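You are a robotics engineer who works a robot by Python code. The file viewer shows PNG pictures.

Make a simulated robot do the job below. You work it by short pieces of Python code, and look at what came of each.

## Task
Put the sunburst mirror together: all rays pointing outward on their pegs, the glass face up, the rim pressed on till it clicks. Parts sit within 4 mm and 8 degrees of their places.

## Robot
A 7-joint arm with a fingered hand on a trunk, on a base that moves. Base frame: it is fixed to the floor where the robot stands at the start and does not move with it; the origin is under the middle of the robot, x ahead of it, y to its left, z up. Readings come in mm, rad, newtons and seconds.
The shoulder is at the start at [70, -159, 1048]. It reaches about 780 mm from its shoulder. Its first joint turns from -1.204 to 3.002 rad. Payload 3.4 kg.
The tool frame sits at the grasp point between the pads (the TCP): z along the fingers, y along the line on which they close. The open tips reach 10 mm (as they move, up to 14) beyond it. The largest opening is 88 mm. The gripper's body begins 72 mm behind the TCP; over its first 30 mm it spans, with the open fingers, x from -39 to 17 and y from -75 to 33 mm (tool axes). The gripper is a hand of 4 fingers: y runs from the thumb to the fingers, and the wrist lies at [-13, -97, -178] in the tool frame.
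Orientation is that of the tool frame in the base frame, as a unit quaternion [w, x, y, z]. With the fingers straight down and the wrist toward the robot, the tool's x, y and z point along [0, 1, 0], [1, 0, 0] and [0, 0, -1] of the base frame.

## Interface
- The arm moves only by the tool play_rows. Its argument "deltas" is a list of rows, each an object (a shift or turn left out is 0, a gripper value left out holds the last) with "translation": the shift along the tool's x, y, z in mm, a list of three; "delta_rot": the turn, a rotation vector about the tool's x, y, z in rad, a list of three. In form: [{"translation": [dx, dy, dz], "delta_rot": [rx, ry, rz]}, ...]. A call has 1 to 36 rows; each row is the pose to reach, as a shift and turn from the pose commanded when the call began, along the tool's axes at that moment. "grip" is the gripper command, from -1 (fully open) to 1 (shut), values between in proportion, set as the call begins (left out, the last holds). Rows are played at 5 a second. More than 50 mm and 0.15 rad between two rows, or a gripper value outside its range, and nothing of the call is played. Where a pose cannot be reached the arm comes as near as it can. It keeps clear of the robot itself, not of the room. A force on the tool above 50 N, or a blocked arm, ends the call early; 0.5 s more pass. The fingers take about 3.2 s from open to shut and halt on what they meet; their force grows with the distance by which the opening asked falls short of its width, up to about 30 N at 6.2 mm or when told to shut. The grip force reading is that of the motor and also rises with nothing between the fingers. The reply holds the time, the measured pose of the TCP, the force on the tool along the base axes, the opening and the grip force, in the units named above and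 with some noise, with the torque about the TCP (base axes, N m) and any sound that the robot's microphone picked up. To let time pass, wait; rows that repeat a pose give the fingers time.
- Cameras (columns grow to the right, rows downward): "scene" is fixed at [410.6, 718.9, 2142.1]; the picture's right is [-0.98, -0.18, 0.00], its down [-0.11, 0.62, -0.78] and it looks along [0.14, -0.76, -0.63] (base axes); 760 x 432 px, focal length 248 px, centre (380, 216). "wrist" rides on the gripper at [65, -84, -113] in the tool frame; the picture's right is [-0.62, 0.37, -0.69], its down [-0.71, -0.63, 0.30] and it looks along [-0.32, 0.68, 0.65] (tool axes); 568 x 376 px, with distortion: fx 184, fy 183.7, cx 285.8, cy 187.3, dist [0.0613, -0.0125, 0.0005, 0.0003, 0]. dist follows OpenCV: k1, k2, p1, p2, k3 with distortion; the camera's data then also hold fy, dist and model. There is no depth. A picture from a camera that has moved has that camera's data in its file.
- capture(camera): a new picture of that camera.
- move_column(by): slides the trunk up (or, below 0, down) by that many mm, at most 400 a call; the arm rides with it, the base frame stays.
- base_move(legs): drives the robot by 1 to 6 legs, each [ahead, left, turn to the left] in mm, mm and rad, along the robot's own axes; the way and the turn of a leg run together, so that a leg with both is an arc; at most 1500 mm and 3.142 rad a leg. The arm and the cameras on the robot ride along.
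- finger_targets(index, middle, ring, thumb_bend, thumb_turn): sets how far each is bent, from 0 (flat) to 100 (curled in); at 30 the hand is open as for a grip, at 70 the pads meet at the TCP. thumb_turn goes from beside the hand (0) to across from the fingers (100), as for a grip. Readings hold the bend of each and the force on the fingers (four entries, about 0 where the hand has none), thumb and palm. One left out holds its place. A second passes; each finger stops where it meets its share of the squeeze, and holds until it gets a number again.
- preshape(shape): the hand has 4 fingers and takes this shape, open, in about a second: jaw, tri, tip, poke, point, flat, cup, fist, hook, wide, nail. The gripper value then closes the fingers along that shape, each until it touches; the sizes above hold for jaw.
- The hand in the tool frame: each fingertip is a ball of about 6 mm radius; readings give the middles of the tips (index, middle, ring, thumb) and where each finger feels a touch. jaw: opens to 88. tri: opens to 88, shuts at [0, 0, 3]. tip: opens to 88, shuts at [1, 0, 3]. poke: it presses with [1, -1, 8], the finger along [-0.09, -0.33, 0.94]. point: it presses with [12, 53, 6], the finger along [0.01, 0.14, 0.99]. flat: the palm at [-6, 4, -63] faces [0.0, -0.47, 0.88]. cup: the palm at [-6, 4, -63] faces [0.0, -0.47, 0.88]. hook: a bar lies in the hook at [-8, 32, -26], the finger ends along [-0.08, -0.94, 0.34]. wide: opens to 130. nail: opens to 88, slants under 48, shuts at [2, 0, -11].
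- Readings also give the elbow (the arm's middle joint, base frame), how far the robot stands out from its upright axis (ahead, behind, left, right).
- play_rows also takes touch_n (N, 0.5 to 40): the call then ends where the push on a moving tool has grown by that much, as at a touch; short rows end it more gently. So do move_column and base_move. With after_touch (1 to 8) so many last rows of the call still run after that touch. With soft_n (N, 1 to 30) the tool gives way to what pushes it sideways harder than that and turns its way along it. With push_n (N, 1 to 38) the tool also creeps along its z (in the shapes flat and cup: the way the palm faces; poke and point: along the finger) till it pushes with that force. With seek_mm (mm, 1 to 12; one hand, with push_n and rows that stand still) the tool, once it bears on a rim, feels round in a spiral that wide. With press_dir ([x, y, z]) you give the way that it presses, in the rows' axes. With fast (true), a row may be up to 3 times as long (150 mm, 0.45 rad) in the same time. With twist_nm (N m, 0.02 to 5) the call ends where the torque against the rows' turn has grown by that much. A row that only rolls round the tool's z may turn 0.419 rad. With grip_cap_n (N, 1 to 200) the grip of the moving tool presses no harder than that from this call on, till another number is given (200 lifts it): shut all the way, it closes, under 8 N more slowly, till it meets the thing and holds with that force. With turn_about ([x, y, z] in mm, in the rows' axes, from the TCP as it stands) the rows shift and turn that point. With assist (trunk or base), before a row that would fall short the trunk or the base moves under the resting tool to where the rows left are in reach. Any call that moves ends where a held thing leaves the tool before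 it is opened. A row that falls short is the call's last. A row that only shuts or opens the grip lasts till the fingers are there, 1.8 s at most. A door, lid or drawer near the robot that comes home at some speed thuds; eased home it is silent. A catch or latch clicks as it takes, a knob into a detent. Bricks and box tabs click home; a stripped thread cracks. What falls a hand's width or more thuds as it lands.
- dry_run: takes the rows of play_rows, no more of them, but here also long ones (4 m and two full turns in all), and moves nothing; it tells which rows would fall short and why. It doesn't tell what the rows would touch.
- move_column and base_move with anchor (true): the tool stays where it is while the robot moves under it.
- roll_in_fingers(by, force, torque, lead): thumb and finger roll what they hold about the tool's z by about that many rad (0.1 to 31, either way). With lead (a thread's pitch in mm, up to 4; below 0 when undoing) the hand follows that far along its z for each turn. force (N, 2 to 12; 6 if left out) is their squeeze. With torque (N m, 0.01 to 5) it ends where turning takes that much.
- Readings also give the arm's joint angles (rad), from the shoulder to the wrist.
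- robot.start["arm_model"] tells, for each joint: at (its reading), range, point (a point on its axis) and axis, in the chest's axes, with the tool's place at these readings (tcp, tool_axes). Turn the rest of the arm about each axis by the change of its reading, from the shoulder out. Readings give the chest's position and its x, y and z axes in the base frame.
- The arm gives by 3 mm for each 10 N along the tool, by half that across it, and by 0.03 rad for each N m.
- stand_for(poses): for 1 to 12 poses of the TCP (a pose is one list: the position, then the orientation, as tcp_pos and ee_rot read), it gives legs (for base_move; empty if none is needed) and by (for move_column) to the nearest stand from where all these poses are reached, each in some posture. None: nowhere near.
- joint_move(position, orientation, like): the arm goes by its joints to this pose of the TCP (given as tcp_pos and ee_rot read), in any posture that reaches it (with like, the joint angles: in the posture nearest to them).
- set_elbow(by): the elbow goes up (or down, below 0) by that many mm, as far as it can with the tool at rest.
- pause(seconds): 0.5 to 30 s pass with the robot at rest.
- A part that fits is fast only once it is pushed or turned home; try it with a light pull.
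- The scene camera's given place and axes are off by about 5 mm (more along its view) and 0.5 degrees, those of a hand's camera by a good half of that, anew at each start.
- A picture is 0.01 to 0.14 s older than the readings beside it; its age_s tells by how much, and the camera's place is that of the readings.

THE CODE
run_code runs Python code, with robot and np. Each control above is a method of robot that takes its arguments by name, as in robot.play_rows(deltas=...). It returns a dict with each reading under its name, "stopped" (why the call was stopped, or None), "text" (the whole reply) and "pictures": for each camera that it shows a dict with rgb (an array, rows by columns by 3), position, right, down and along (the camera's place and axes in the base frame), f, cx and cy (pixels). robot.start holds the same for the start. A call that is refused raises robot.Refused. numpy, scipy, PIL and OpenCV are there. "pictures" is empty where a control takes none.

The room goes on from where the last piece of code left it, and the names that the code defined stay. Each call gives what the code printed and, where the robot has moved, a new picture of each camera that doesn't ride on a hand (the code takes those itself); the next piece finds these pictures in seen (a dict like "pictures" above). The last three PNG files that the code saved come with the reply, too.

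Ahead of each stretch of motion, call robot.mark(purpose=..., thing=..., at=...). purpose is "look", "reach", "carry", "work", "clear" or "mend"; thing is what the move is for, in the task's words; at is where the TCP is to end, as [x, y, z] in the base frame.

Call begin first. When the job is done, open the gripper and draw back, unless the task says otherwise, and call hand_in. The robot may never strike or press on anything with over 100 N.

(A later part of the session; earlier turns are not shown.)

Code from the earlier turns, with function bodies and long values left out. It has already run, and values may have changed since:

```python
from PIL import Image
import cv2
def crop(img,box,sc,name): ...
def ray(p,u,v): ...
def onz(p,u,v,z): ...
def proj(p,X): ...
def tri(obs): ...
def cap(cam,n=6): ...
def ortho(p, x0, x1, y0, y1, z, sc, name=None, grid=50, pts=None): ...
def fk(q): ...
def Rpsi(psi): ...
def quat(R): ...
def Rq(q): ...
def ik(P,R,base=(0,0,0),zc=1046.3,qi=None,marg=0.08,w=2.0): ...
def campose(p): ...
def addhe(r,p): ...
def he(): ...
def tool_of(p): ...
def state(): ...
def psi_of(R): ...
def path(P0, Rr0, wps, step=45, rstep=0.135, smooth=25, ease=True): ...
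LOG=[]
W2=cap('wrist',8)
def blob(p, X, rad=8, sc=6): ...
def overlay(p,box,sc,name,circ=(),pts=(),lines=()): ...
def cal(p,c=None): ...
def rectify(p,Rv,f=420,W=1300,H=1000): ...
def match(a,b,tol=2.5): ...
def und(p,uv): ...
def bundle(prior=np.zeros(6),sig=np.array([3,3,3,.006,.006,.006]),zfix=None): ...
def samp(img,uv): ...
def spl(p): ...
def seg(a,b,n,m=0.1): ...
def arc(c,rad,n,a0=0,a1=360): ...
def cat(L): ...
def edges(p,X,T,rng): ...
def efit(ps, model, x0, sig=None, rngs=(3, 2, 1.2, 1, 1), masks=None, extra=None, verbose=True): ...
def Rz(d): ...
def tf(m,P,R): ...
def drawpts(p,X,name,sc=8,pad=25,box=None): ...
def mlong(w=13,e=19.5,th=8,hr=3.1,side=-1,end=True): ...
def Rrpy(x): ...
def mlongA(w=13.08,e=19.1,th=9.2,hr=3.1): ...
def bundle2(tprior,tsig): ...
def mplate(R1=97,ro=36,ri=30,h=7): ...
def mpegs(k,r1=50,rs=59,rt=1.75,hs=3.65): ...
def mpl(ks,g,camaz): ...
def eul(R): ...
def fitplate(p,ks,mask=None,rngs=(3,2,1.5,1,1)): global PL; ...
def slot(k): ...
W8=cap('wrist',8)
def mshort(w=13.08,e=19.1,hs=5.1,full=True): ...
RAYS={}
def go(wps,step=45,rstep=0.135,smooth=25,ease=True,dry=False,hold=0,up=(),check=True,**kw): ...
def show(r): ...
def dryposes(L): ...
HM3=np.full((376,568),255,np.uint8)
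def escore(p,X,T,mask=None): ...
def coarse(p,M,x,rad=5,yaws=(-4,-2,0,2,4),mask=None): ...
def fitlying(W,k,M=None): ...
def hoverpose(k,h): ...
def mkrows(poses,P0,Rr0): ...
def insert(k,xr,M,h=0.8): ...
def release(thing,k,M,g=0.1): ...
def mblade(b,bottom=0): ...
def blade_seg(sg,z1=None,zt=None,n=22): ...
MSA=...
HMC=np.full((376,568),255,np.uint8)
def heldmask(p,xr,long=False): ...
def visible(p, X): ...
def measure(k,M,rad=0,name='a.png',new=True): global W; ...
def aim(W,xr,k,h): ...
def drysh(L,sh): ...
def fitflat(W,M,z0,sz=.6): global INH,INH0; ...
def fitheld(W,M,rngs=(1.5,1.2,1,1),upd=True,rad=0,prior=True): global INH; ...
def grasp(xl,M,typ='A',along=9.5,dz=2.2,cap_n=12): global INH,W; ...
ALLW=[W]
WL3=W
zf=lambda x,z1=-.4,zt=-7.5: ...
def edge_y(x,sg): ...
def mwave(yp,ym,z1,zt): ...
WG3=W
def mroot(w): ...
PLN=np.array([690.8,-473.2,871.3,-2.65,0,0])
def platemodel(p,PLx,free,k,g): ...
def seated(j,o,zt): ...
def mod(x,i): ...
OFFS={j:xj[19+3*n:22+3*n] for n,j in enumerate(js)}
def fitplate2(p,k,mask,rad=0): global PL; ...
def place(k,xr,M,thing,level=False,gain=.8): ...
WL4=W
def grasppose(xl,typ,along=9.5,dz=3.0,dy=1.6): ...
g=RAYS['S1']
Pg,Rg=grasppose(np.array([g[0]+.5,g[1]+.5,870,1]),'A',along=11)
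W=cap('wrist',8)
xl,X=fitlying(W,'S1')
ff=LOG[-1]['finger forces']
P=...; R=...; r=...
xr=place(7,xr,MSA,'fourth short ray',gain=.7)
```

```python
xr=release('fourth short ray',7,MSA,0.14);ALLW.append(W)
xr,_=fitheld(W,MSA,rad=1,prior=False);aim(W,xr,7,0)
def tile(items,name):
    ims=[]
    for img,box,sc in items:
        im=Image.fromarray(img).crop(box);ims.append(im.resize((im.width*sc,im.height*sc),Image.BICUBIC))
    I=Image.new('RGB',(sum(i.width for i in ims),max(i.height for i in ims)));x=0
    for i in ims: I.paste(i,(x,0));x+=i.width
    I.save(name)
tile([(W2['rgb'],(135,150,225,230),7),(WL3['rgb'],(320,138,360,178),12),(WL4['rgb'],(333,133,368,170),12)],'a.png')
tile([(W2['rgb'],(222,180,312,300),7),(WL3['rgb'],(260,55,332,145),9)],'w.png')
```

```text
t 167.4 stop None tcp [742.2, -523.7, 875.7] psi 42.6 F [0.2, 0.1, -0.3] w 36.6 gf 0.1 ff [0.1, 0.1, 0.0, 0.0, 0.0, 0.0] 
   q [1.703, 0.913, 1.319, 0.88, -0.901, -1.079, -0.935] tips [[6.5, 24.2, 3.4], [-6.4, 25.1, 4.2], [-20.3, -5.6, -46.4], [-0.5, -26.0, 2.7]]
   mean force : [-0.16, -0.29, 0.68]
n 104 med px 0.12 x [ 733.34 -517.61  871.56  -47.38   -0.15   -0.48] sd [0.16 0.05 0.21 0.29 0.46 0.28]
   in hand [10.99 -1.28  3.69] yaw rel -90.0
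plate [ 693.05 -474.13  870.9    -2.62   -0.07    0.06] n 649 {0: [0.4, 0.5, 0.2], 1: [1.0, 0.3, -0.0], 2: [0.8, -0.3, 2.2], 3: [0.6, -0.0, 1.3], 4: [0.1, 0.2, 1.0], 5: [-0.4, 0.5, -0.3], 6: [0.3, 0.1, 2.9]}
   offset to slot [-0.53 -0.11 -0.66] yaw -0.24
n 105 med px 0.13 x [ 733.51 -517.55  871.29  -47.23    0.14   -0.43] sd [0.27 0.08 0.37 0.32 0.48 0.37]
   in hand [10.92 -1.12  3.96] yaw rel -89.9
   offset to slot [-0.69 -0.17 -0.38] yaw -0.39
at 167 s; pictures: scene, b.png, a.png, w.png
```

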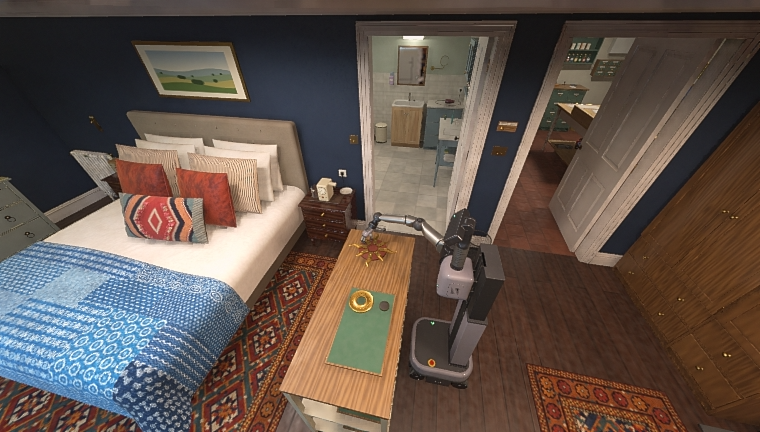

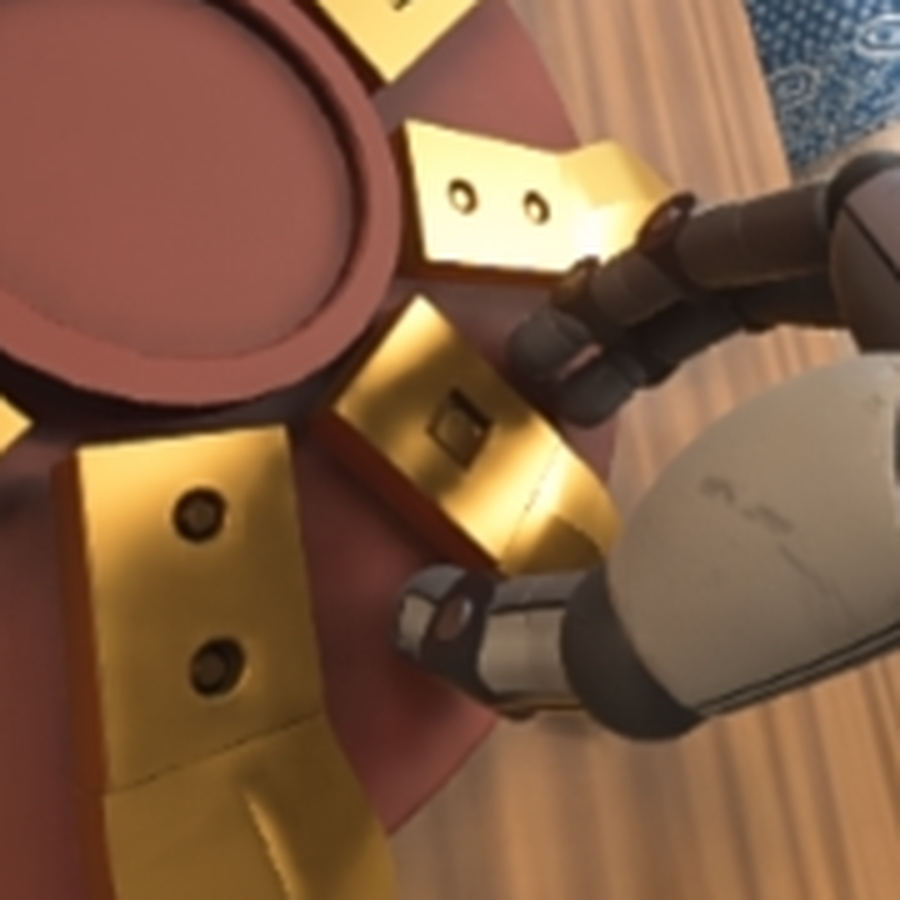

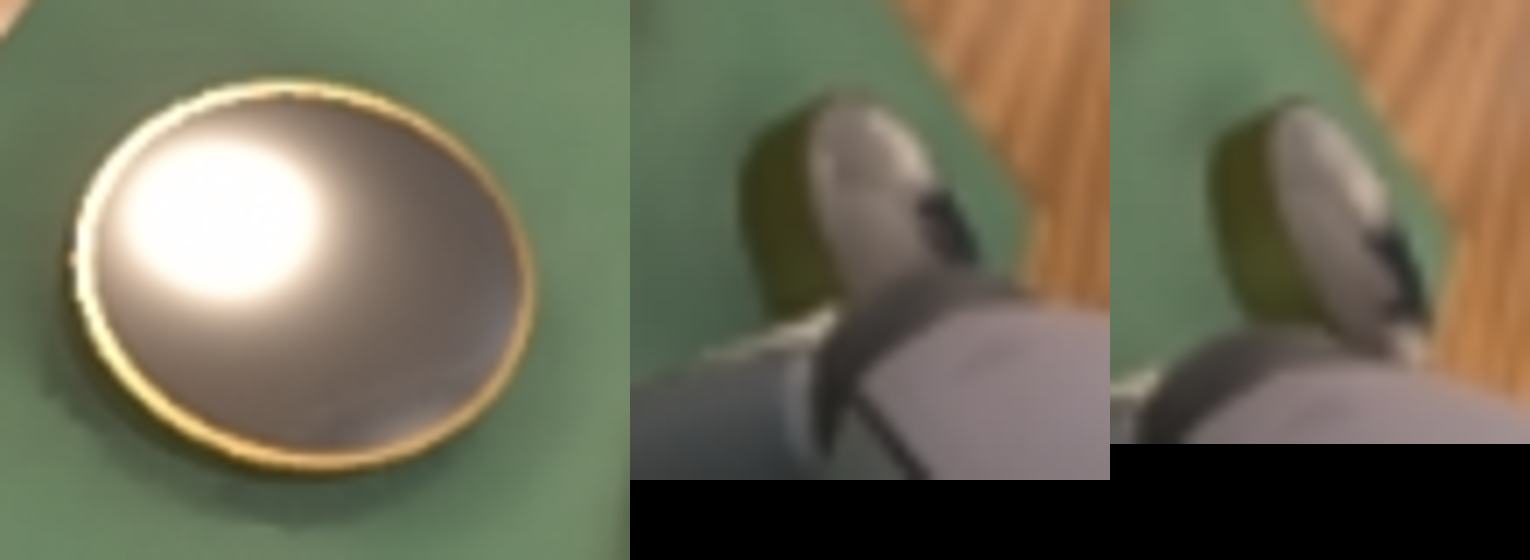

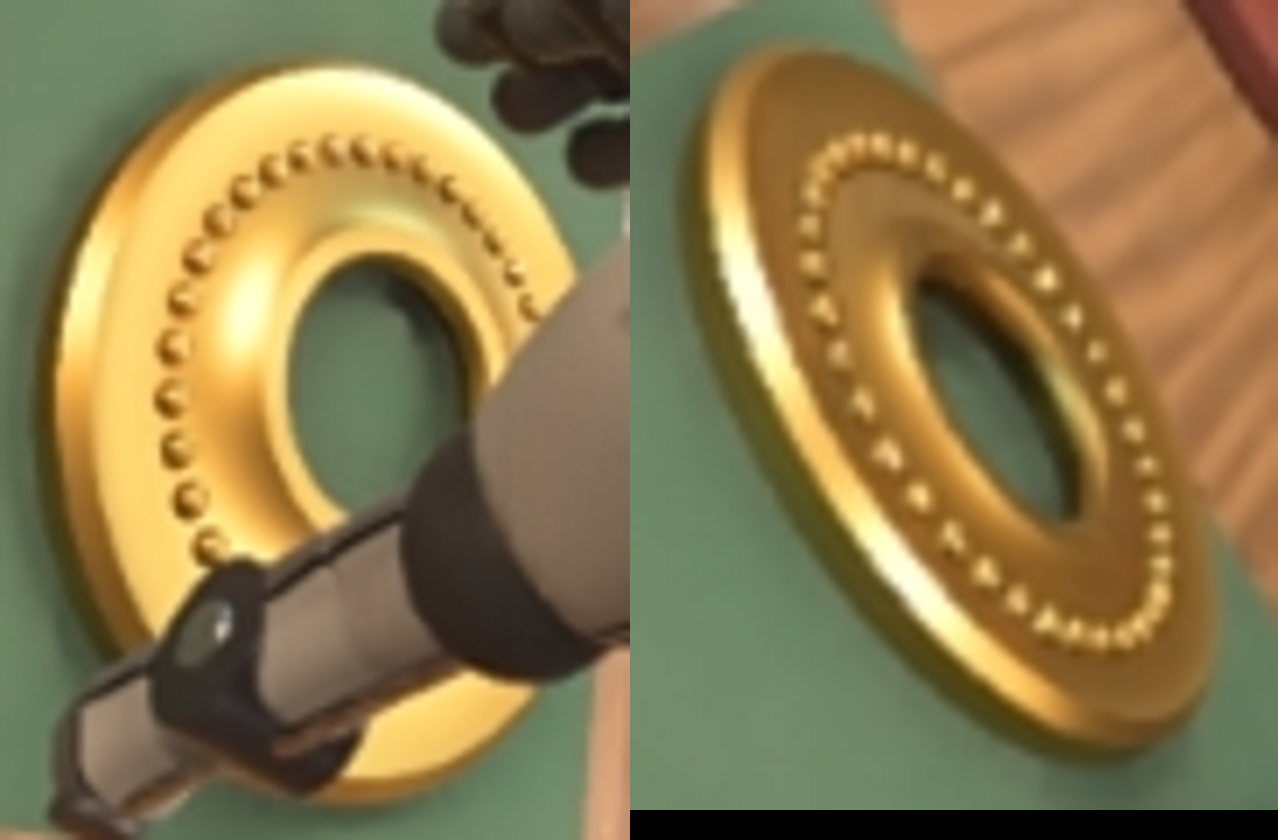

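```python
def az_to(p,C): d=p['position']-np.array(C[:3]);return np.degrees(np.arctan2(d[1],d[0]))
ps=[cal(W2),cal(WL3),cal(WL4),cal(WG3)];C0=np.array([534,-43,875])
azs=[az_to(p,C0) for p in ps]
def mod(x,i):
    C=np.r_[x[3+2*i:5+2*i],x[2]];a=azs[i]
    L=[arc(C,x[0],30,a-60,a+60)]+[arc(C+[0,0,x[1]],x[0],80) if i==0 else arc(C+[0,0,x[1]],x[0],30,a-80,a+80)]
    return cat(L)
xg=[]
for i,p in enumerate(ps):
    y=coarse(p,mod(np.r_[28.5,14,0,np.zeros(8)],i),np.array([534,-43,861,0,0,0.]),7,(0,),HM3 if i else None);xg+=list(y[:2])
x,E=efit(ps,mod,np.r_[28.5,14,861,xg],sig=np.r_[3,4,.1,[5]*8],masks=[None,HM3,HM3,HMC],rngs=(1.5,1.2,1,1))
drawpts(ps[0],mod(x,0)[0],'a.png',8,10);drawpts(ps[2],mod(x,2)[0],'b.png',14,10)
# well depth
p=cal(W8);PL=PLN.copy();fitplate(p,[0,1,2,3,4,5]);a=az_to(p,PL)
zs=np.arange(2,-13,-.5)
for z in zs:
    X=arc(PL[:3]+[0,0,z],29.7,20,a+180-50,a+180-10)[0];print(z,samp(spl(p),proj(p,X)).mean(0)[0].round(),end=' | ')
```

```text
n 176 med px 0.11 x [ 29.14  12.74 861.   534.2  -47.14 530.17 -44.02 530.66 -43.39 529.81 -45.58] sd [0.04 0.14 0.1  0.05 0.08 0.31 0.83 0.39 0.86 0.33 0.64]
n 249 med px 0.14 x [ 692.83 -473.84  870.75   -2.65    0.08    0.1 ] sd [0.02 0.02 0.04 0.02 0.03 0.04]
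2.0 148.0 | 1.5 140.0 | 1.0 131.0 | 0.5 120.0 | 0.0 107.0 | -0.5 95.0 | -1.0 86.0 | -1.5 82.0 | -2.0 82.0 | -2.5 86.0 | -3.0 95.0 | -3.5 106.0 | -4.0 117.0 | -4.5 124.0 | -5.0 129.0 | -5.5 131.0 | -6.0 132.0 | -6.5 134.0 | -7.0 136.0 | -7.5 139.0 | -8.0 142.0 | -8.5 144.0 | -9.0 146.0 | -9.5 149.0 | -10.0 151.0 | -10.5 152.0 | -11.0 154.0 | -11.5 155.0 | -12.0 156.0 | -12.5 157.0 |
at 167 s; pictures: a.png, b.png
```

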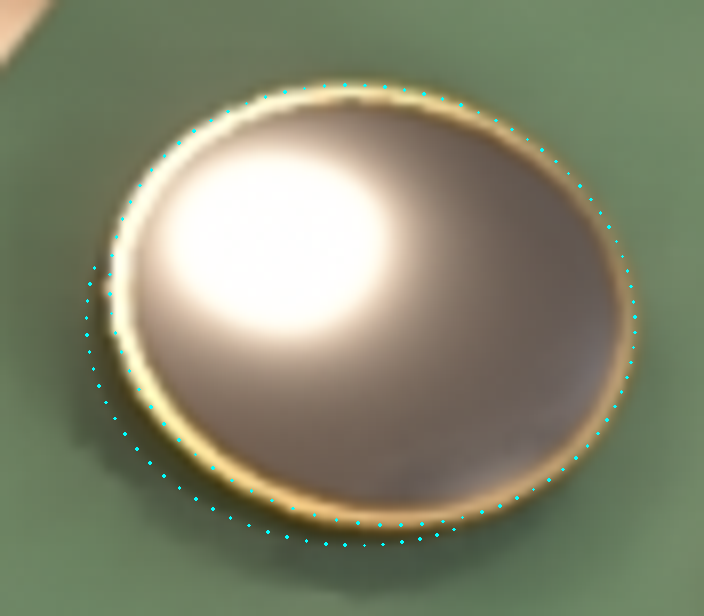

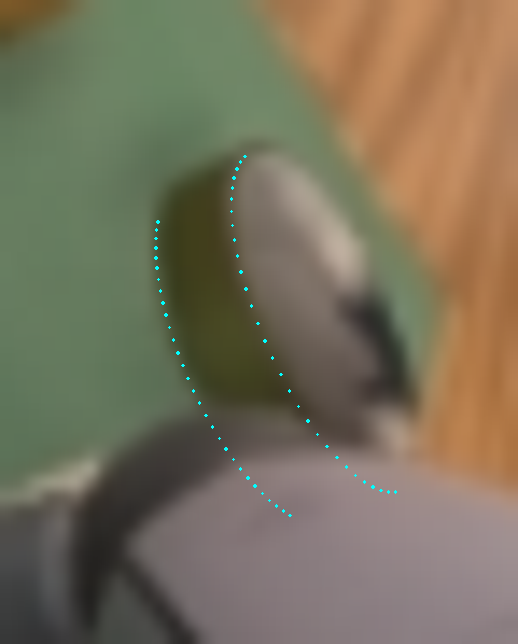

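```python
OFFS[7]=np.array([.3,.5,.3])
P,R=state()
robot.mark(purpose='clear',thing='fourth short ray',at=[float(v) for v in (P+[0,0,24]).round()])
r=go([],up=(4,13,24))
robot.mark(purpose='reach',thing='glass',at=[534,-46,876])
r=go([(P+[-15,35,55],R@Rz(3)),((542,-68,928),Rpsi(2)),((534,-46,899),Rpsi(0))],grip=-0.62)
W=cap('wrist',8);addhe(r,W);WGL=W
crop(W['rgb'],(0,0,568,376),2.5,'w.png')
```

```text
t 168.5 stop None tcp [741.3, -524.5, 898.0] psi 42.6 F [-0.3, -0.1, -0.7] w 36.6 gf 0.1 ff [0.0, 0.0, 0.0, 0.0, 0.1, 0.1] 
   q [1.728, 0.911, 1.365, 0.871, -0.946, -1.134, -0.904] tips [[6.5, 24.2, 3.4], [-6.4, 25.1, 4.2], [-20.3, -5.6, -46.4], [-0.5, -26.0, 2.7]]
t 171.9 stop None tcp [534.3, -45.1, 895.7] psi 0.2 F [0.2, 0.1, 1.3] w 73.2 gf 0.0 ff [0.0, 0.0, 0.0, 0.0, 0.1, 0.0] 
   q [2.061, 0.028, 1.278, 1.881, -1.813, -1.344, 1.899] tips [[6.3, 41.7, 4.4], [-6.7, 41.5, 3.7], [-20.3, -5.6, -46.4], [0.2, -42.8, 4.1]]
at 172 s; pictures: scene, w.png
```

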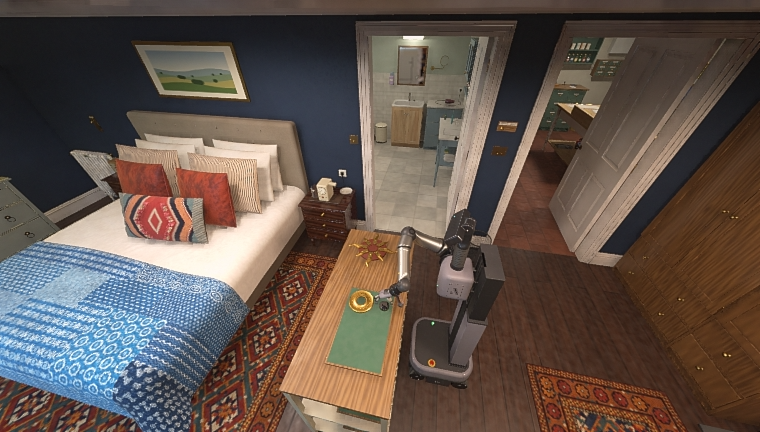

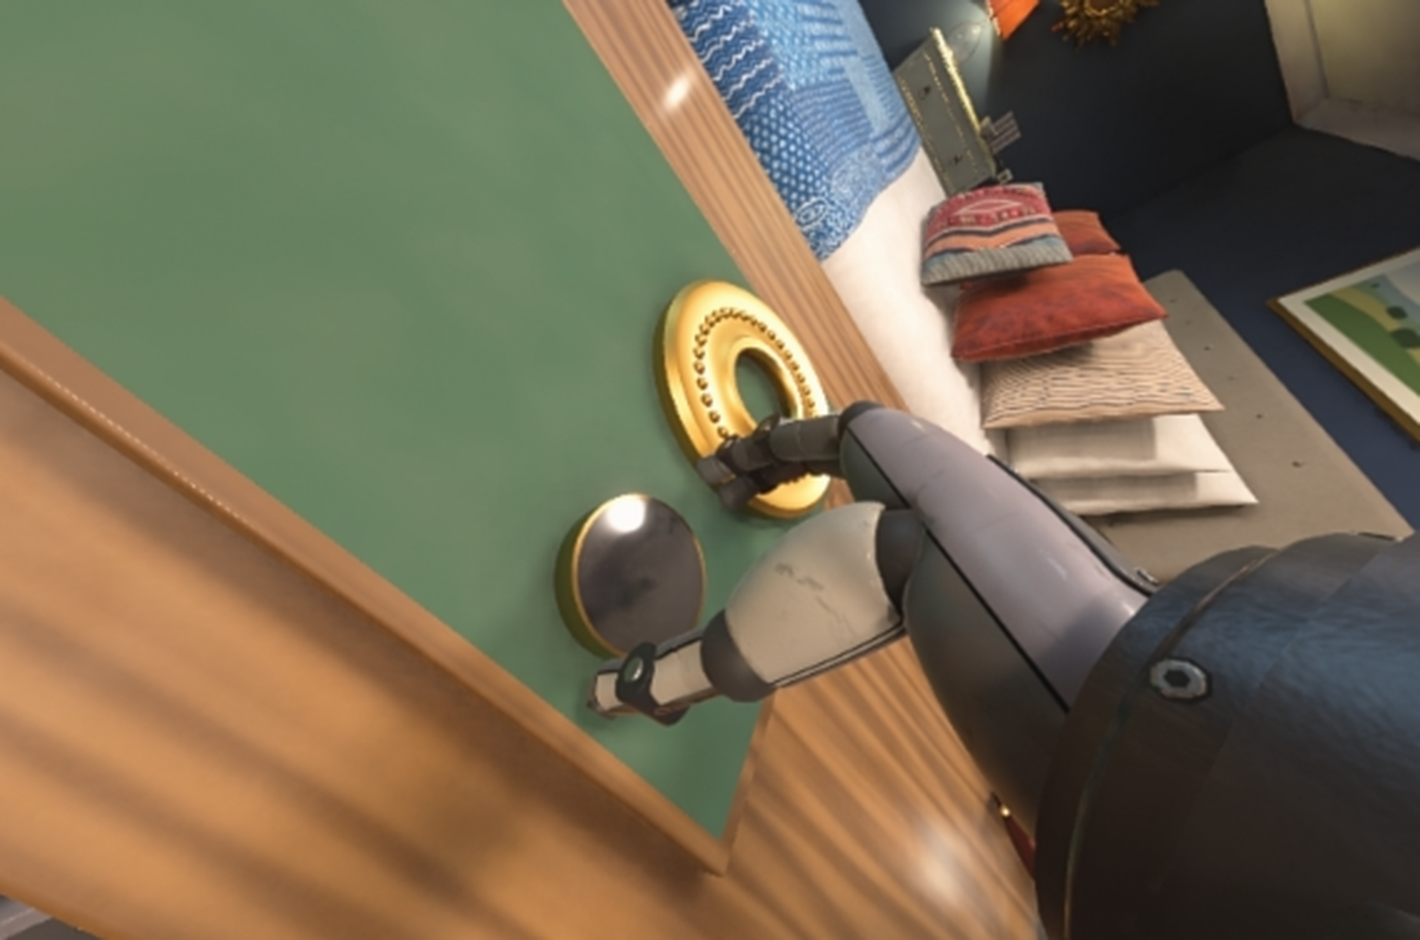

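```python
HMG=np.full((376,568),255,np.uint8)
cv2.fillPoly(HMG,[np.array([[231,268],[252,253],[283,245],[300,215],[287,208],[275,187],[300,164],[350,156],[470,205],[568,205],[568,376],[408,376],[405,310],[360,256],[305,283],[272,293],[233,290]])],0)
def mglass(az,r=29,h=12.5,rb=29): return cat([arc((0,0,0),r,100),arc((0,0,-h),rb,30,az-65,az+65)])
p=cal(W);a=az_to(p,(534,-46,873));p2=cal(W2);a2=az_to(p2,(534,-46,873))
y=coarse(p,mglass(a),np.array([534,-46,873.6,0,0,0]),6,(0,),HMG)
x,E=efit([p,p2],lambda x,i:tf(mglass([a,a2][i],x[6],x[7],x[6]),x[3*i:3*i+3],np.eye(3)),np.r_[y[:3],534.2,-47.1,873.7,29,12.5],masks=[HMG,None],rngs=(1.2,1.2,1,1),extra=lambda x:np.array([(x[2]-x[7]-860.8)/.7,(x[5]-x[7]-860.8)/.7]))
drawpts(p,tf(mglass(a,x[6],x[7],x[6]),x[:3],np.eye(3))[0][E[0][2]],'a.png',10,12);print(tool_of(W)[0]);xg=x.copy()
```

```text
n 208 med px 0.06 x [534.33 -47.15 871.9  534.27 -46.95 873.07  29.26  11.78] sd [0.24 0.19 0.41 0.09 0.25 0.58 0.09 0.12]
[534.71 -44.89 895.51]
at 172 s; pictures: a.png
```

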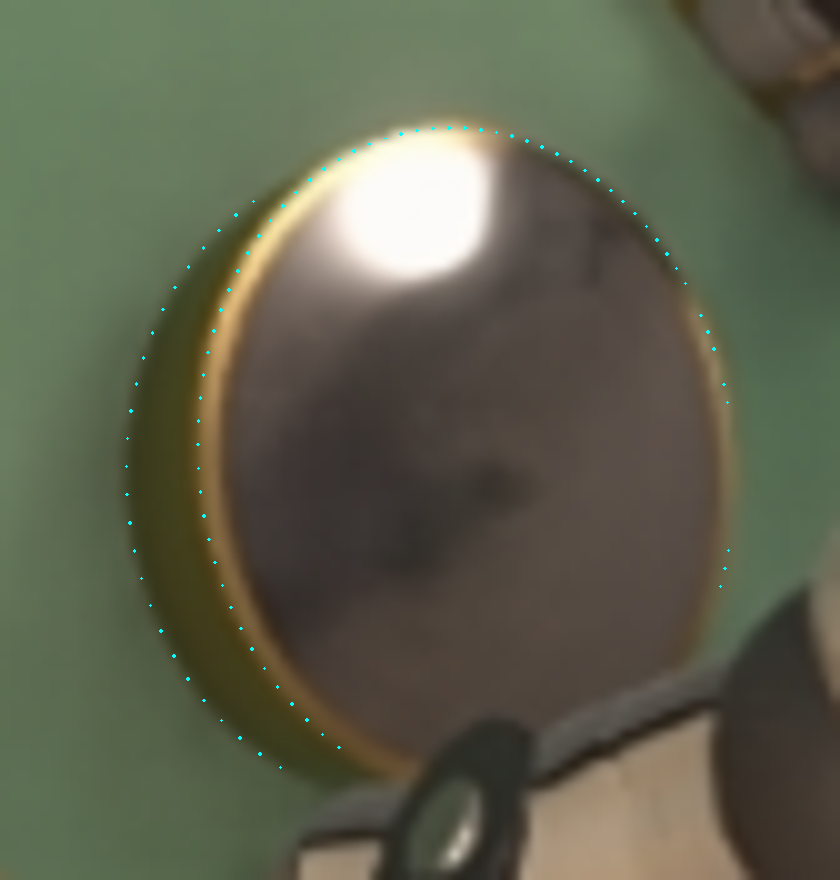

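```python
Pg=np.array([535.2,-46.8,875.0]);Rg=Rpsi(0)
r=go([(Pg+[0,0,12],Rg),(Pg,Rg)],step=5,smooth=4,touch_n=3)
if not r['stopped']:
    r=robot.play_rows(deltas=[{'translation':[0,0,0]}],grip=1,grip_cap_n=10);LOG.append(r);show(r)
W=cap('wrist',8);addhe(r,W);WGG=W
crop(W['rgb'],(190,150,350,310),6,'w.png');print(tool_of(W)[0])
```

```text
t 174.0 stop None tcp [537.2, -47.0, 876.4] psi -0.3 F [0.2, -0.2, -0.1] w 73.2 gf 0.0 ff [0.0, 0.0, 0.0, 0.0, 0.1, 0.0] 
   q [2.037, 0.021, 1.234, 1.892, -1.855, -1.316, 1.944] tips [[6.3, 41.7, 4.4], [-6.7, 41.5, 3.7], [-20.3, -5.6, -46.4], [0.2, -42.8, 4.1]]
t 176.0 stop None tcp [536.7, -47.7, 875.9] psi -0.3 F [0.4, -0.2, -0.3] w 53.2 gf 9.8 ff [4.5, 4.6, 0.0, 0.1, 8.7, 0.0] 
   q [2.035, 0.021, 1.232, 1.89, -1.855, -1.314, 1.944] tips [[7.0, 31.2, 4.0], [-7.0, 29.5, 2.8], [-21.1, -5.5, -50.9], [0.2, -34.0, 3.5]]
   mean force : [0.09, 0.15, 0.03]
   touch : [[6.8, 27.1, 3.2], [-6.1, 25.8, 2.8], None, [-0.3, -30.1, 2.6]]
[536.51 -48.61 874.69]
at 176 s; pictures: scene, w.png
```

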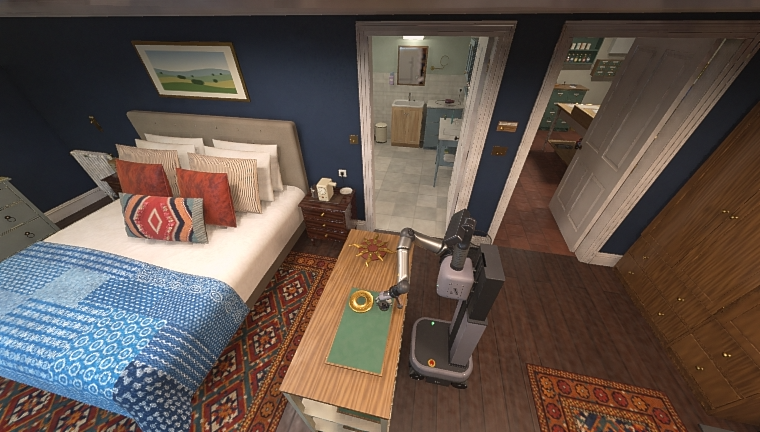

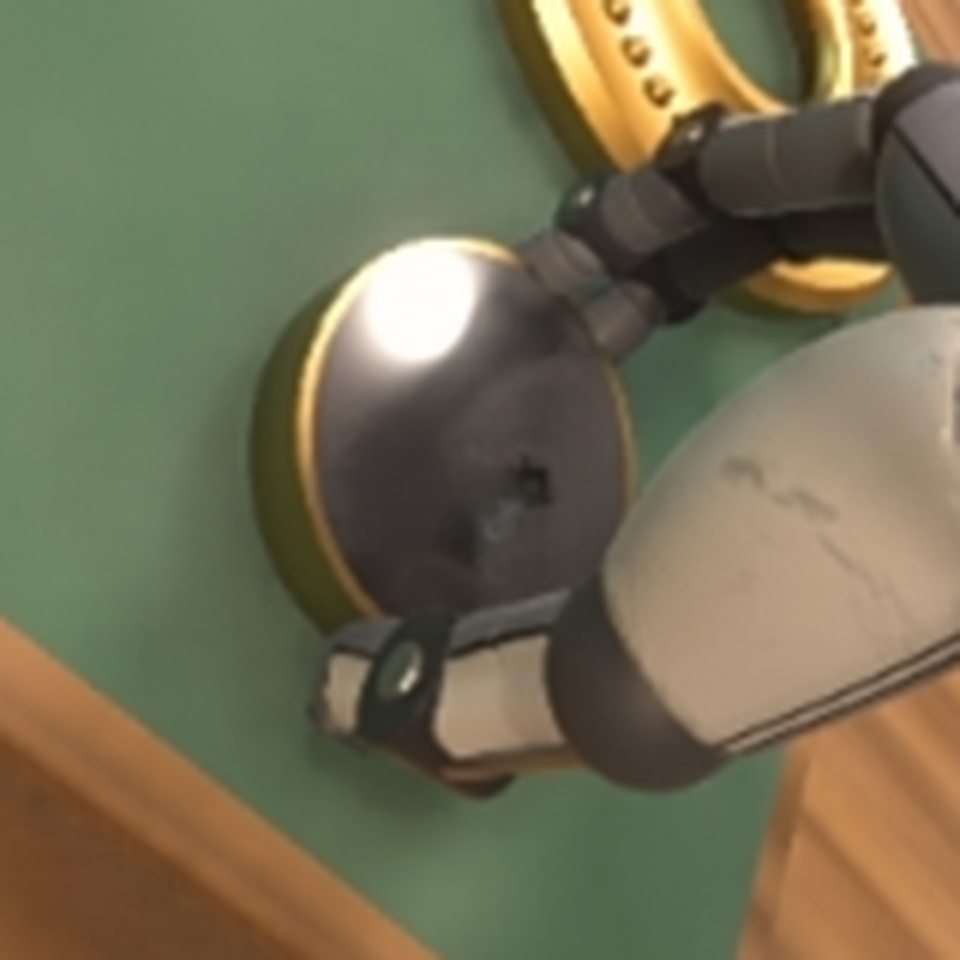

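```python
HMG2=np.full((376,568),255,np.uint8)
cv2.fillPoly(HMG2,[np.array([[238,264],[243,251],[284,244],[296,222],[304,212],[292,211],[274,190],[300,164],[350,156],[470,205],[568,205],[568,376],[408,376],[405,310],[360,256],[305,285],[270,286],[240,276]])],0)
def fitglass(W,c0,tilt=.5):
    P,R=tool_of(W);p=cal(W);C=P+R@c0;M=mglass(az_to(p,C),29.1,11.8,29.1)
    y=coarse(p,M,np.r_[C,0,0,0],3,(0,),HMG2)
    x,E=efit([p],lambda x,i:tf(M,x[:3],Rrpy([0,x[3],x[4]])),np.r_[y[:3],0,0],sig=np.array([9,9,1,tilt,tilt]),masks=[HMG2],rngs=(1.2,1.2,1,1))
    print('   in hand',R.T@(x[:3]-P));return x,R.T@(x[:3]-P),tf(M,x[:3],Rrpy([0,x[3],x[4]]))[0][E[0][2]]
x,CG,X=fitglass(W,np.array([1,-2,2.5]))
Rg=Rpsi(0);Tg=PLN[:3]+[0.6,0,12+9]-Rg@CG
robot.mark(purpose='carry',thing='glass',at=[round(Tg[0]),round(Tg[1]),882])
P,R=state()
r=go([(P+[0,0,48],R),(Tg+[-8,22,30],Rg),(Tg,Rg)],up=(3,8))
def measure_glass():
    global W
    W=cap('wrist',8);addhe(LOG[-1],W);ALLW.append(W);p=cal(W)
    x,c,X=fitglass(W,CG,2)
    m=HMG2.copy();uv=proj(p,np.vstack([arc(x[:3],31,30)[0],arc(x[:3]-[0,0,12],31,30)[0]]));cv2.fillPoly(m,[cv2.convexHull(uv.round().astype(np.int32))],0)
    _,Xp=fitplate2(p,-1,m,4)
    b=x[:3]+Rrpy([0,x[3],x[4]])@[0,0,-11.8];print('offset of foot',PL[:3]-b)
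    drawpts(p,np.vstack([Xp,X]),'a.png',5,12);return PL[:3]-b
off=measure_glass()
```

```text
n 68 med px 0.09 x [534.75 -47.41 872.99   0.11  -0.2 ] sd [0.22 0.1  0.33 0.27 0.24]
   in hand [ 1.18 -1.77  1.71]
t 180.3 stop None tcp [692.9, -472.6, 894.0] psi -0.3 F [-0.6, 0.6, -0.4] w 53.4 gf 10.4 ff [4.3, 4.6, 0.0, 0.0, 8.7, 0.0] 
   q [2.07, 1.141, 1.019, 1.703, -1.765, -0.904, 0.653] tips [[7.0, 31.2, 4.0], [-7.0, 29.5, 2.8], [-21.0, -4.3, -54.6], [0.2, -34.0, 3.5]]
   touch : [[7.2, 26.8, 4.4], [-6.0, 25.4, 2.7], None, [0.1, -29.7, 2.1]]
n 61 med px 0.09 x [ 689.38 -473.04  892.32    0.07   -0.91] sd [0.31 0.14 0.45 0.37 0.29]
   in hand [ 1.2  -2.03  1.8 ]
plate [ 691.08 -474.55  871.42   -2.66    0.19    0.02] n 520 {0: [0.3, 0.5, 0.2], 1: [0.9, 0.2, -0.1], 2: [0.5, -0.4, 2.3], 3: [0.3, 0.3, 1.4], 4: [-0.0, 0.2, 0.7], 5: [-0.5, 0.4, -0.3], 6: [0.0, 0.1, 3.0], 7: [0.3, 0.4, 0.3]}
offset of foot [ 1.72 -1.32 -9.11]
at 180 s; pictures: scene, a.png
```

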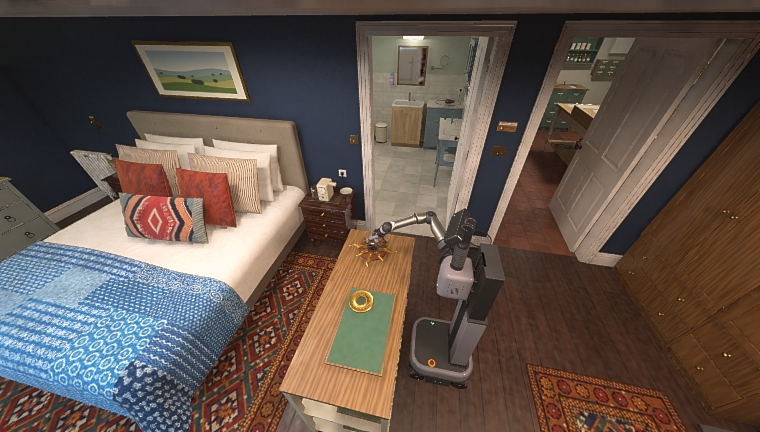

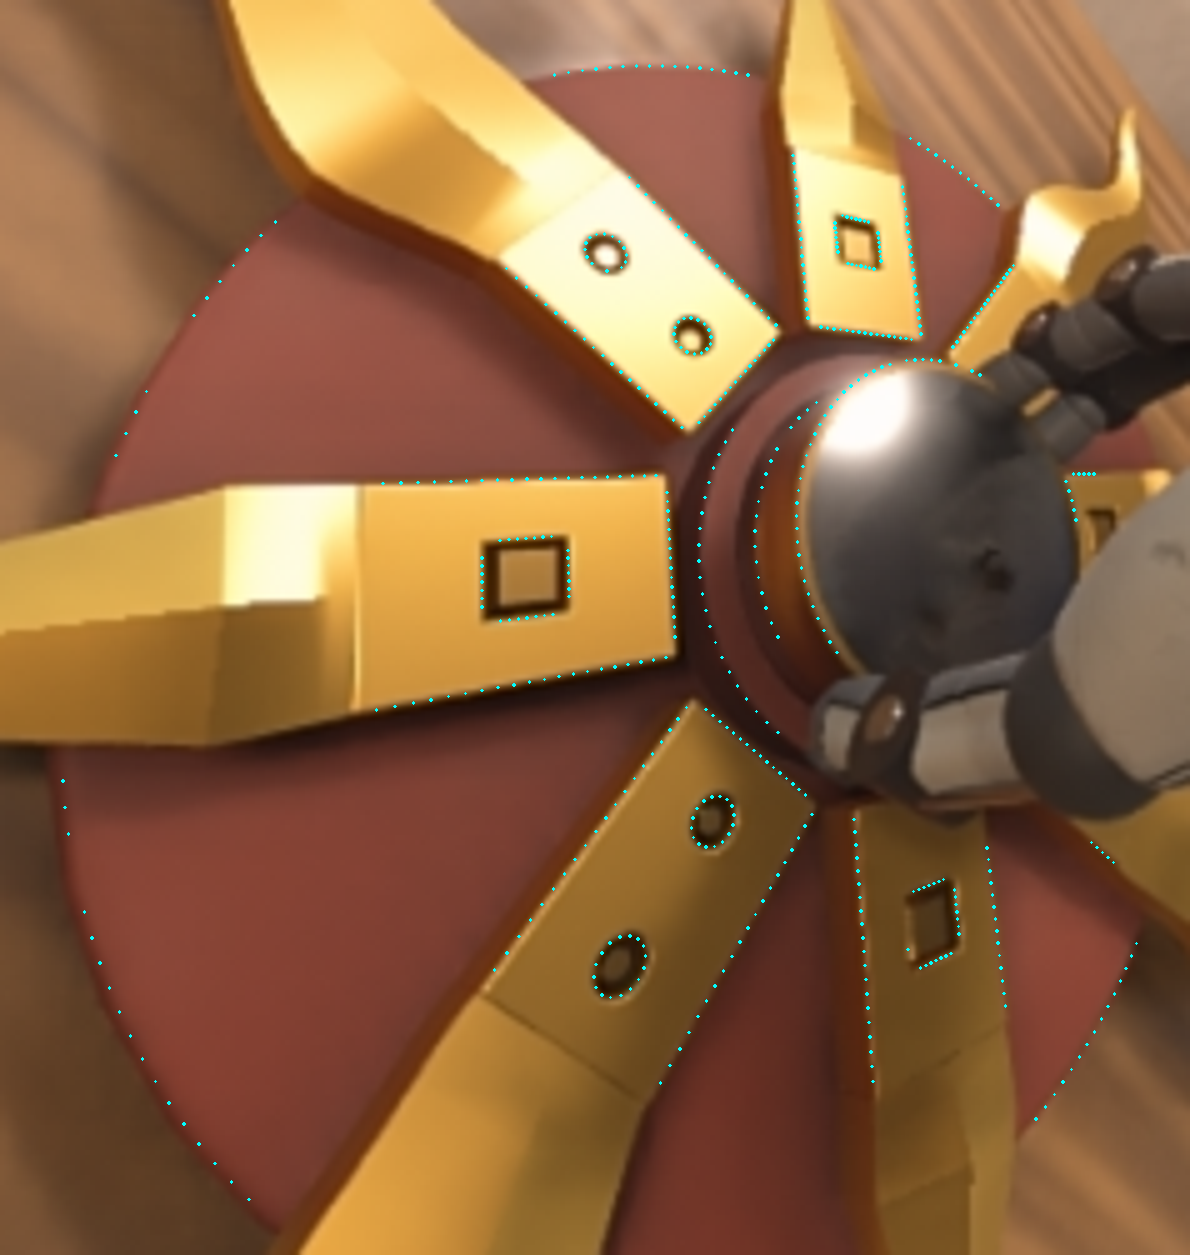

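```python
P,R=state()
r=go([(P+[.75*off[0],.75*off[1],off[2]+2.5],R)],step=4)
off=measure_glass()
```

```text
t 181.3 stop None tcp [695.5, -473.9, 887.3] psi 0.2 F [0.3, -1.2, -0.8] w 53.4 gf 9.8 ff [4.3, 4.6, 0.1, 0.1, 8.8, 0.1] 
   q [2.056, 1.138, 1.012, 1.693, -1.761, -0.883, 0.641] tips [[7.0, 31.2, 4.0], [-7.0, 29.5, 2.8], [-21.0, -4.3, -54.6], [0.2, -34.0, 3.5]]
   touch : [[6.5, 27.1, 4.5], [-5.4, 25.9, 2.9], None, [0.4, -30.3, 2.6]]
n 46 med px 0.06 x [ 693.05 -472.8   884.8     0.07   -0.76] sd [0.54 0.24 0.74 0.49 0.31]
   in hand [ 1.19 -1.96  1.95]
plate [ 693.15 -473.47  870.63   -2.64    0.25   -0.01] n 518 {0: [0.3, 0.5, 0.3], 1: [0.8, 0.1, -0.2], 2: [0.5, -0.4, 2.3], 3: [0.3, 0.3, 1.4], 4: [-0.1, 0.2, 0.7], 5: [-0.4, 0.4, -0.3], 6: [0.0, 0.1, 3.0], 7: [0.3, 0.5, 0.2]}
offset of foot [ 0.11 -0.51 -2.37]
at 181 s; pictures: scene, a.png
```

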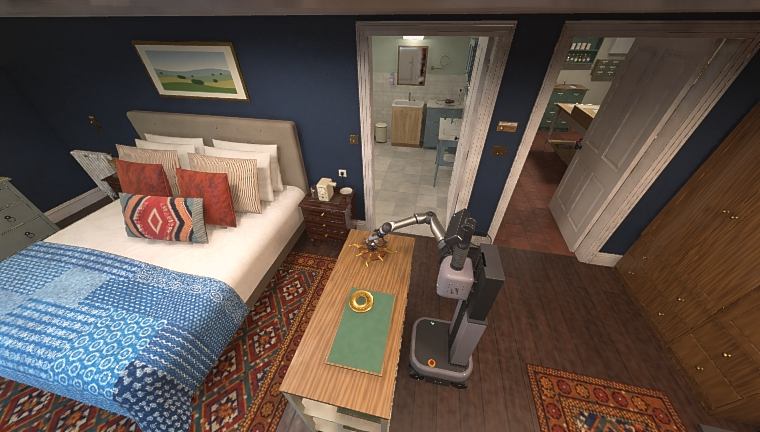

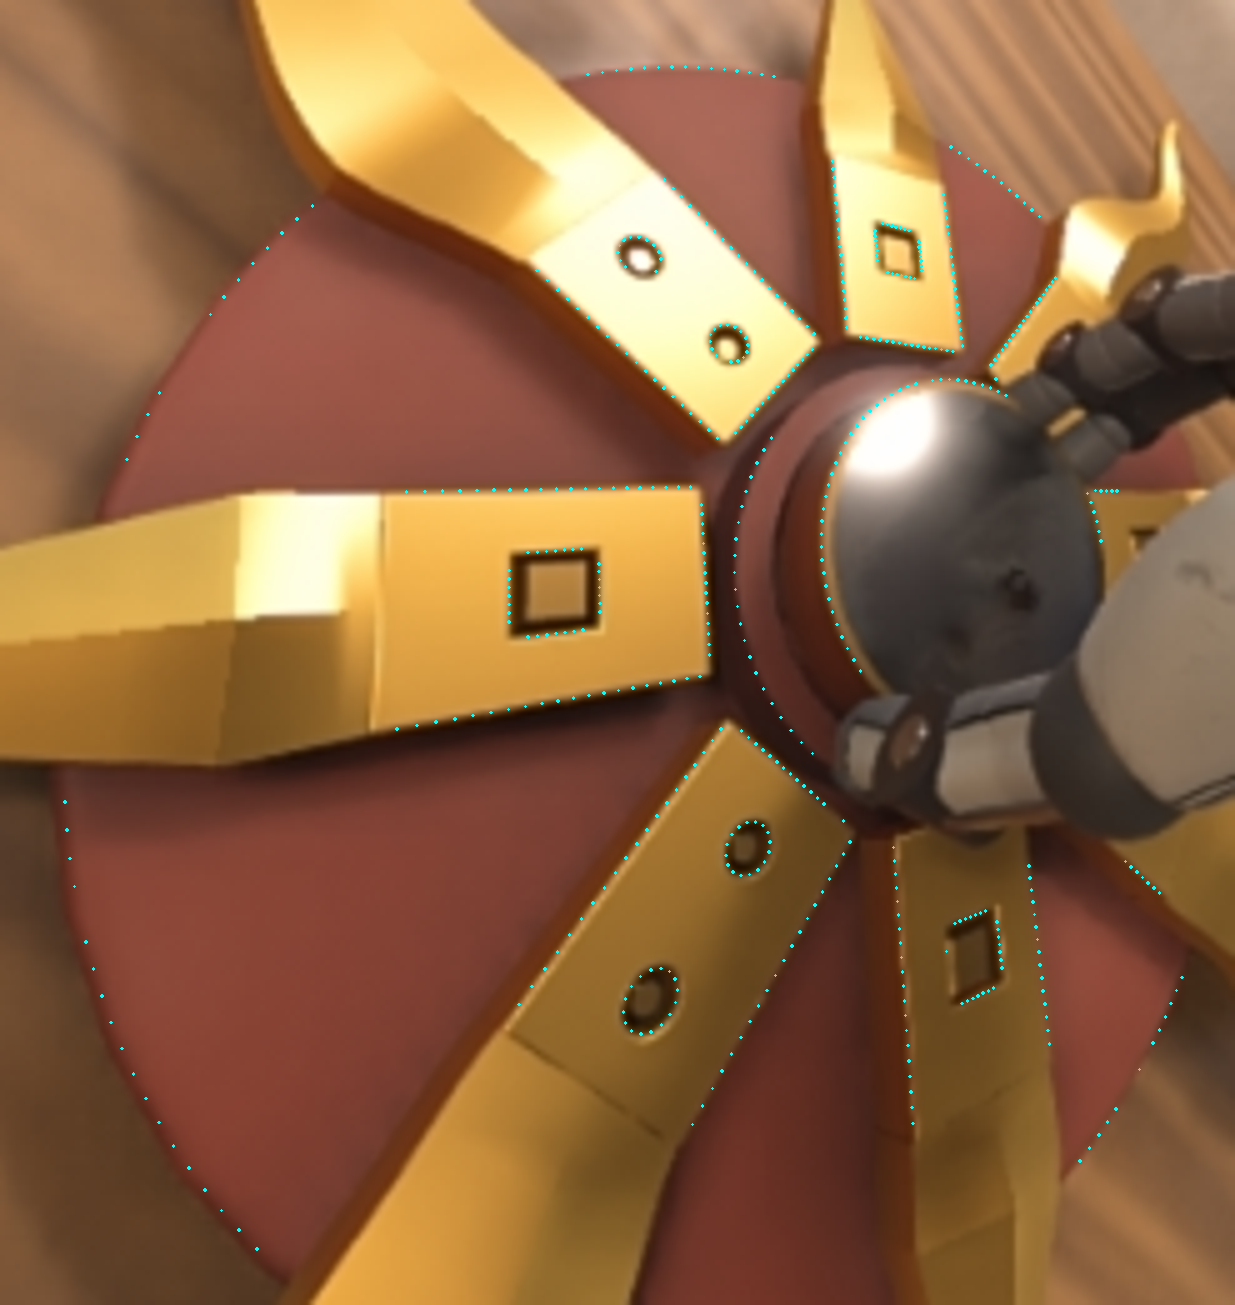

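```python
P,R=state()
r=go([(P+[0,-.3,-1],R),(P+[0,-.3,-4.8],R)],step=1.5,smooth=0,ease=False,touch_n=3)
off=measure_glass()
```

```text
t 182.5 stop None tcp [693.7, -473.9, 885.3] psi 0.3 F [1.0, -0.2, 0.6] w 53.5 gf 10.2 ff [4.4, 6.4, 0.0, 0.1, 8.6, 0.0] 
   q [2.051, 1.138, 1.007, 1.695, -1.77, -0.871, 0.646] tips [[7.0, 31.2, 4.0], [-7.0, 29.5, 2.8], [-21.0, -4.3, -54.6], [0.2, -34.0, 3.5]]
   touch : [[8.2, 27.6, 3.6], [-6.7, 26.3, 4.4], None, [0.4, -30.2, 3.1]]
n 68 med px 0.14 x [ 694.26 -473.85  879.69   -1.42   -0.91] sd [0.31 0.14 0.46 0.37 0.32]
   in hand [ 0.61 -0.65  3.69]
plate [ 693.12 -474.01  870.62   -2.67    0.17    0.01] n 515 {0: [0.3, 0.5, 0.3], 1: [0.9, 0.2, -0.0], 2: [0.5, -0.4, 2.2], 3: [0.3, 0.3, 1.2], 4: [-0.1, 0.2, 0.7], 5: [-0.4, 0.4, -0.4], 6: [0.0, 0.1, 2.9], 7: [0.3, 0.5, 0.3]}
offset of foot [-1.44  0.03  2.73]
at 182 s; pictures: scene, a.png
```

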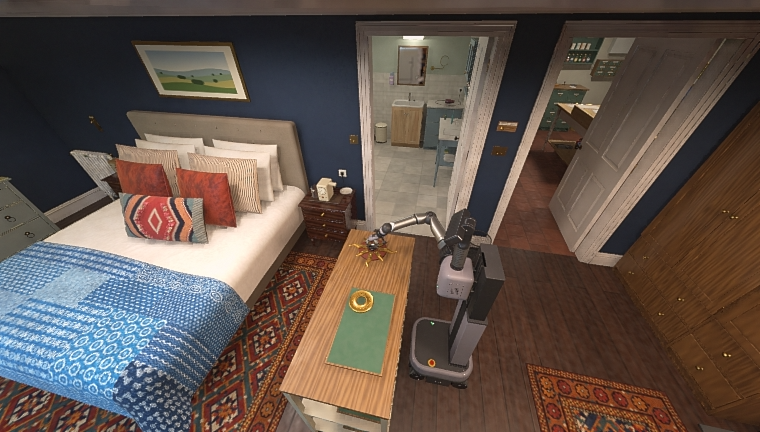

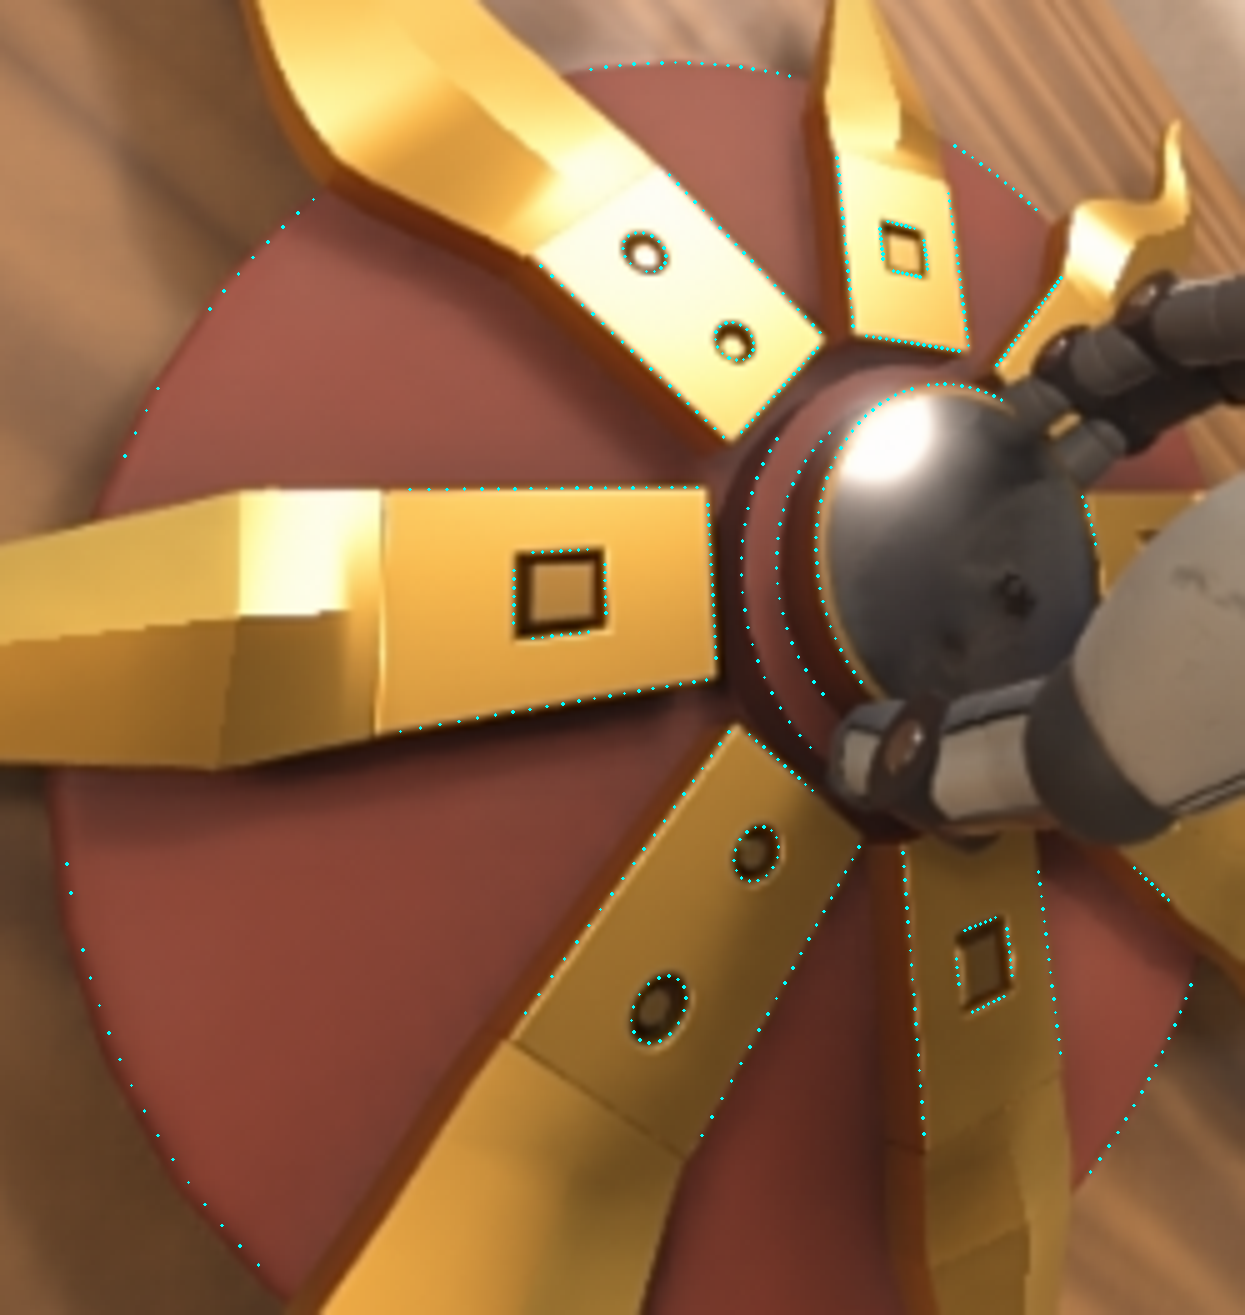

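```python
P,R=state()
r=go([(P+[0.2,0,-1.6],R)],step=1.0,ease=False,touch_n=3)
off=measure_glass();hh=tool_of(W)[0][2]-PL[2];print('tcp over peg plane',hh)
if hh<12.6:
    P,R=state();robot.mark(purpose='clear',thing='glass',at=[float(v) for v in P.round()])
    r=robot.play_rows(deltas=[{'translation':[0,0,0]}],grip=-0.58);LOG.append(r);show(r)
    W=cap('wrist',8);ALLW.append(W);crop(W['rgb'],(190,150,350,310),6,'w.png')
```

```text
t 183.0 stop None tcp [694.0, -473.8, 885.1] psi 0.2 F [0.4, -0.5, 2.2] w 52.7 gf 10.3 ff [4.2, 8.2, 0.0, 0.0, 9.1, 0.1] 
   q [2.051, 1.138, 1.007, 1.693, -1.773, -0.869, 0.649] tips [[7.0, 31.2, 4.0], [-7.0, 29.5, 2.8], [-21.0, -4.3, -54.6], [0.2, -34.0, 3.5]]
   touch : [[6.3, 27.4, 4.2], [-7.3, 27.0, 6.0], None, [0.1, -30.4, 3.1]]
n 69 med px 0.13 x [ 694.29 -473.66  879.54   -1.57   -1.36] sd [0.32 0.15 0.46 0.37 0.31]
   in hand [ 0.67 -0.82  3.57]
plate [ 693.12 -473.92  870.55   -2.68    0.18    0.02] n 515 {0: [0.3, 0.5, 0.3], 1: [0.9, 0.2, -0.1], 2: [0.5, -0.4, 2.2], 3: [0.3, 0.3, 1.3], 4: [-0.0, 0.2, 0.6], 5: [-0.4, 0.4, -0.5], 6: [0.0, 0.1, 3.0], 7: [0.3, 0.5, 0.3]}
offset of foot [-1.49  0.02  2.8 ]
tcp over peg plane 12.570980093437583
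t 184.6 stop None tcp [697.0, -474.7, 882.7] psi 0.3 F [5.6, 0.6, 3.8] w 71.7 gf 0.1 ff [0.0, 2.2, 0.0, 0.1, 7.2, 0.0] 
   q [2.049, 1.134, 1.007, 1.689, -1.772, -0.866, 0.646] tips [[7.2, 39.9, 4.5], [-6.7, 41.8, 3.6], [-20.9, -5.6, -46.8], [0.2, -38.2, 3.3]]
   mean force : [1.74, -0.22, 3.74]
   touch : [None, [-8.6, 43.3, 10.2], None, [1.7, -44.5, 9.0]]
at 185 s; pictures: scene, a.png, w.png
```

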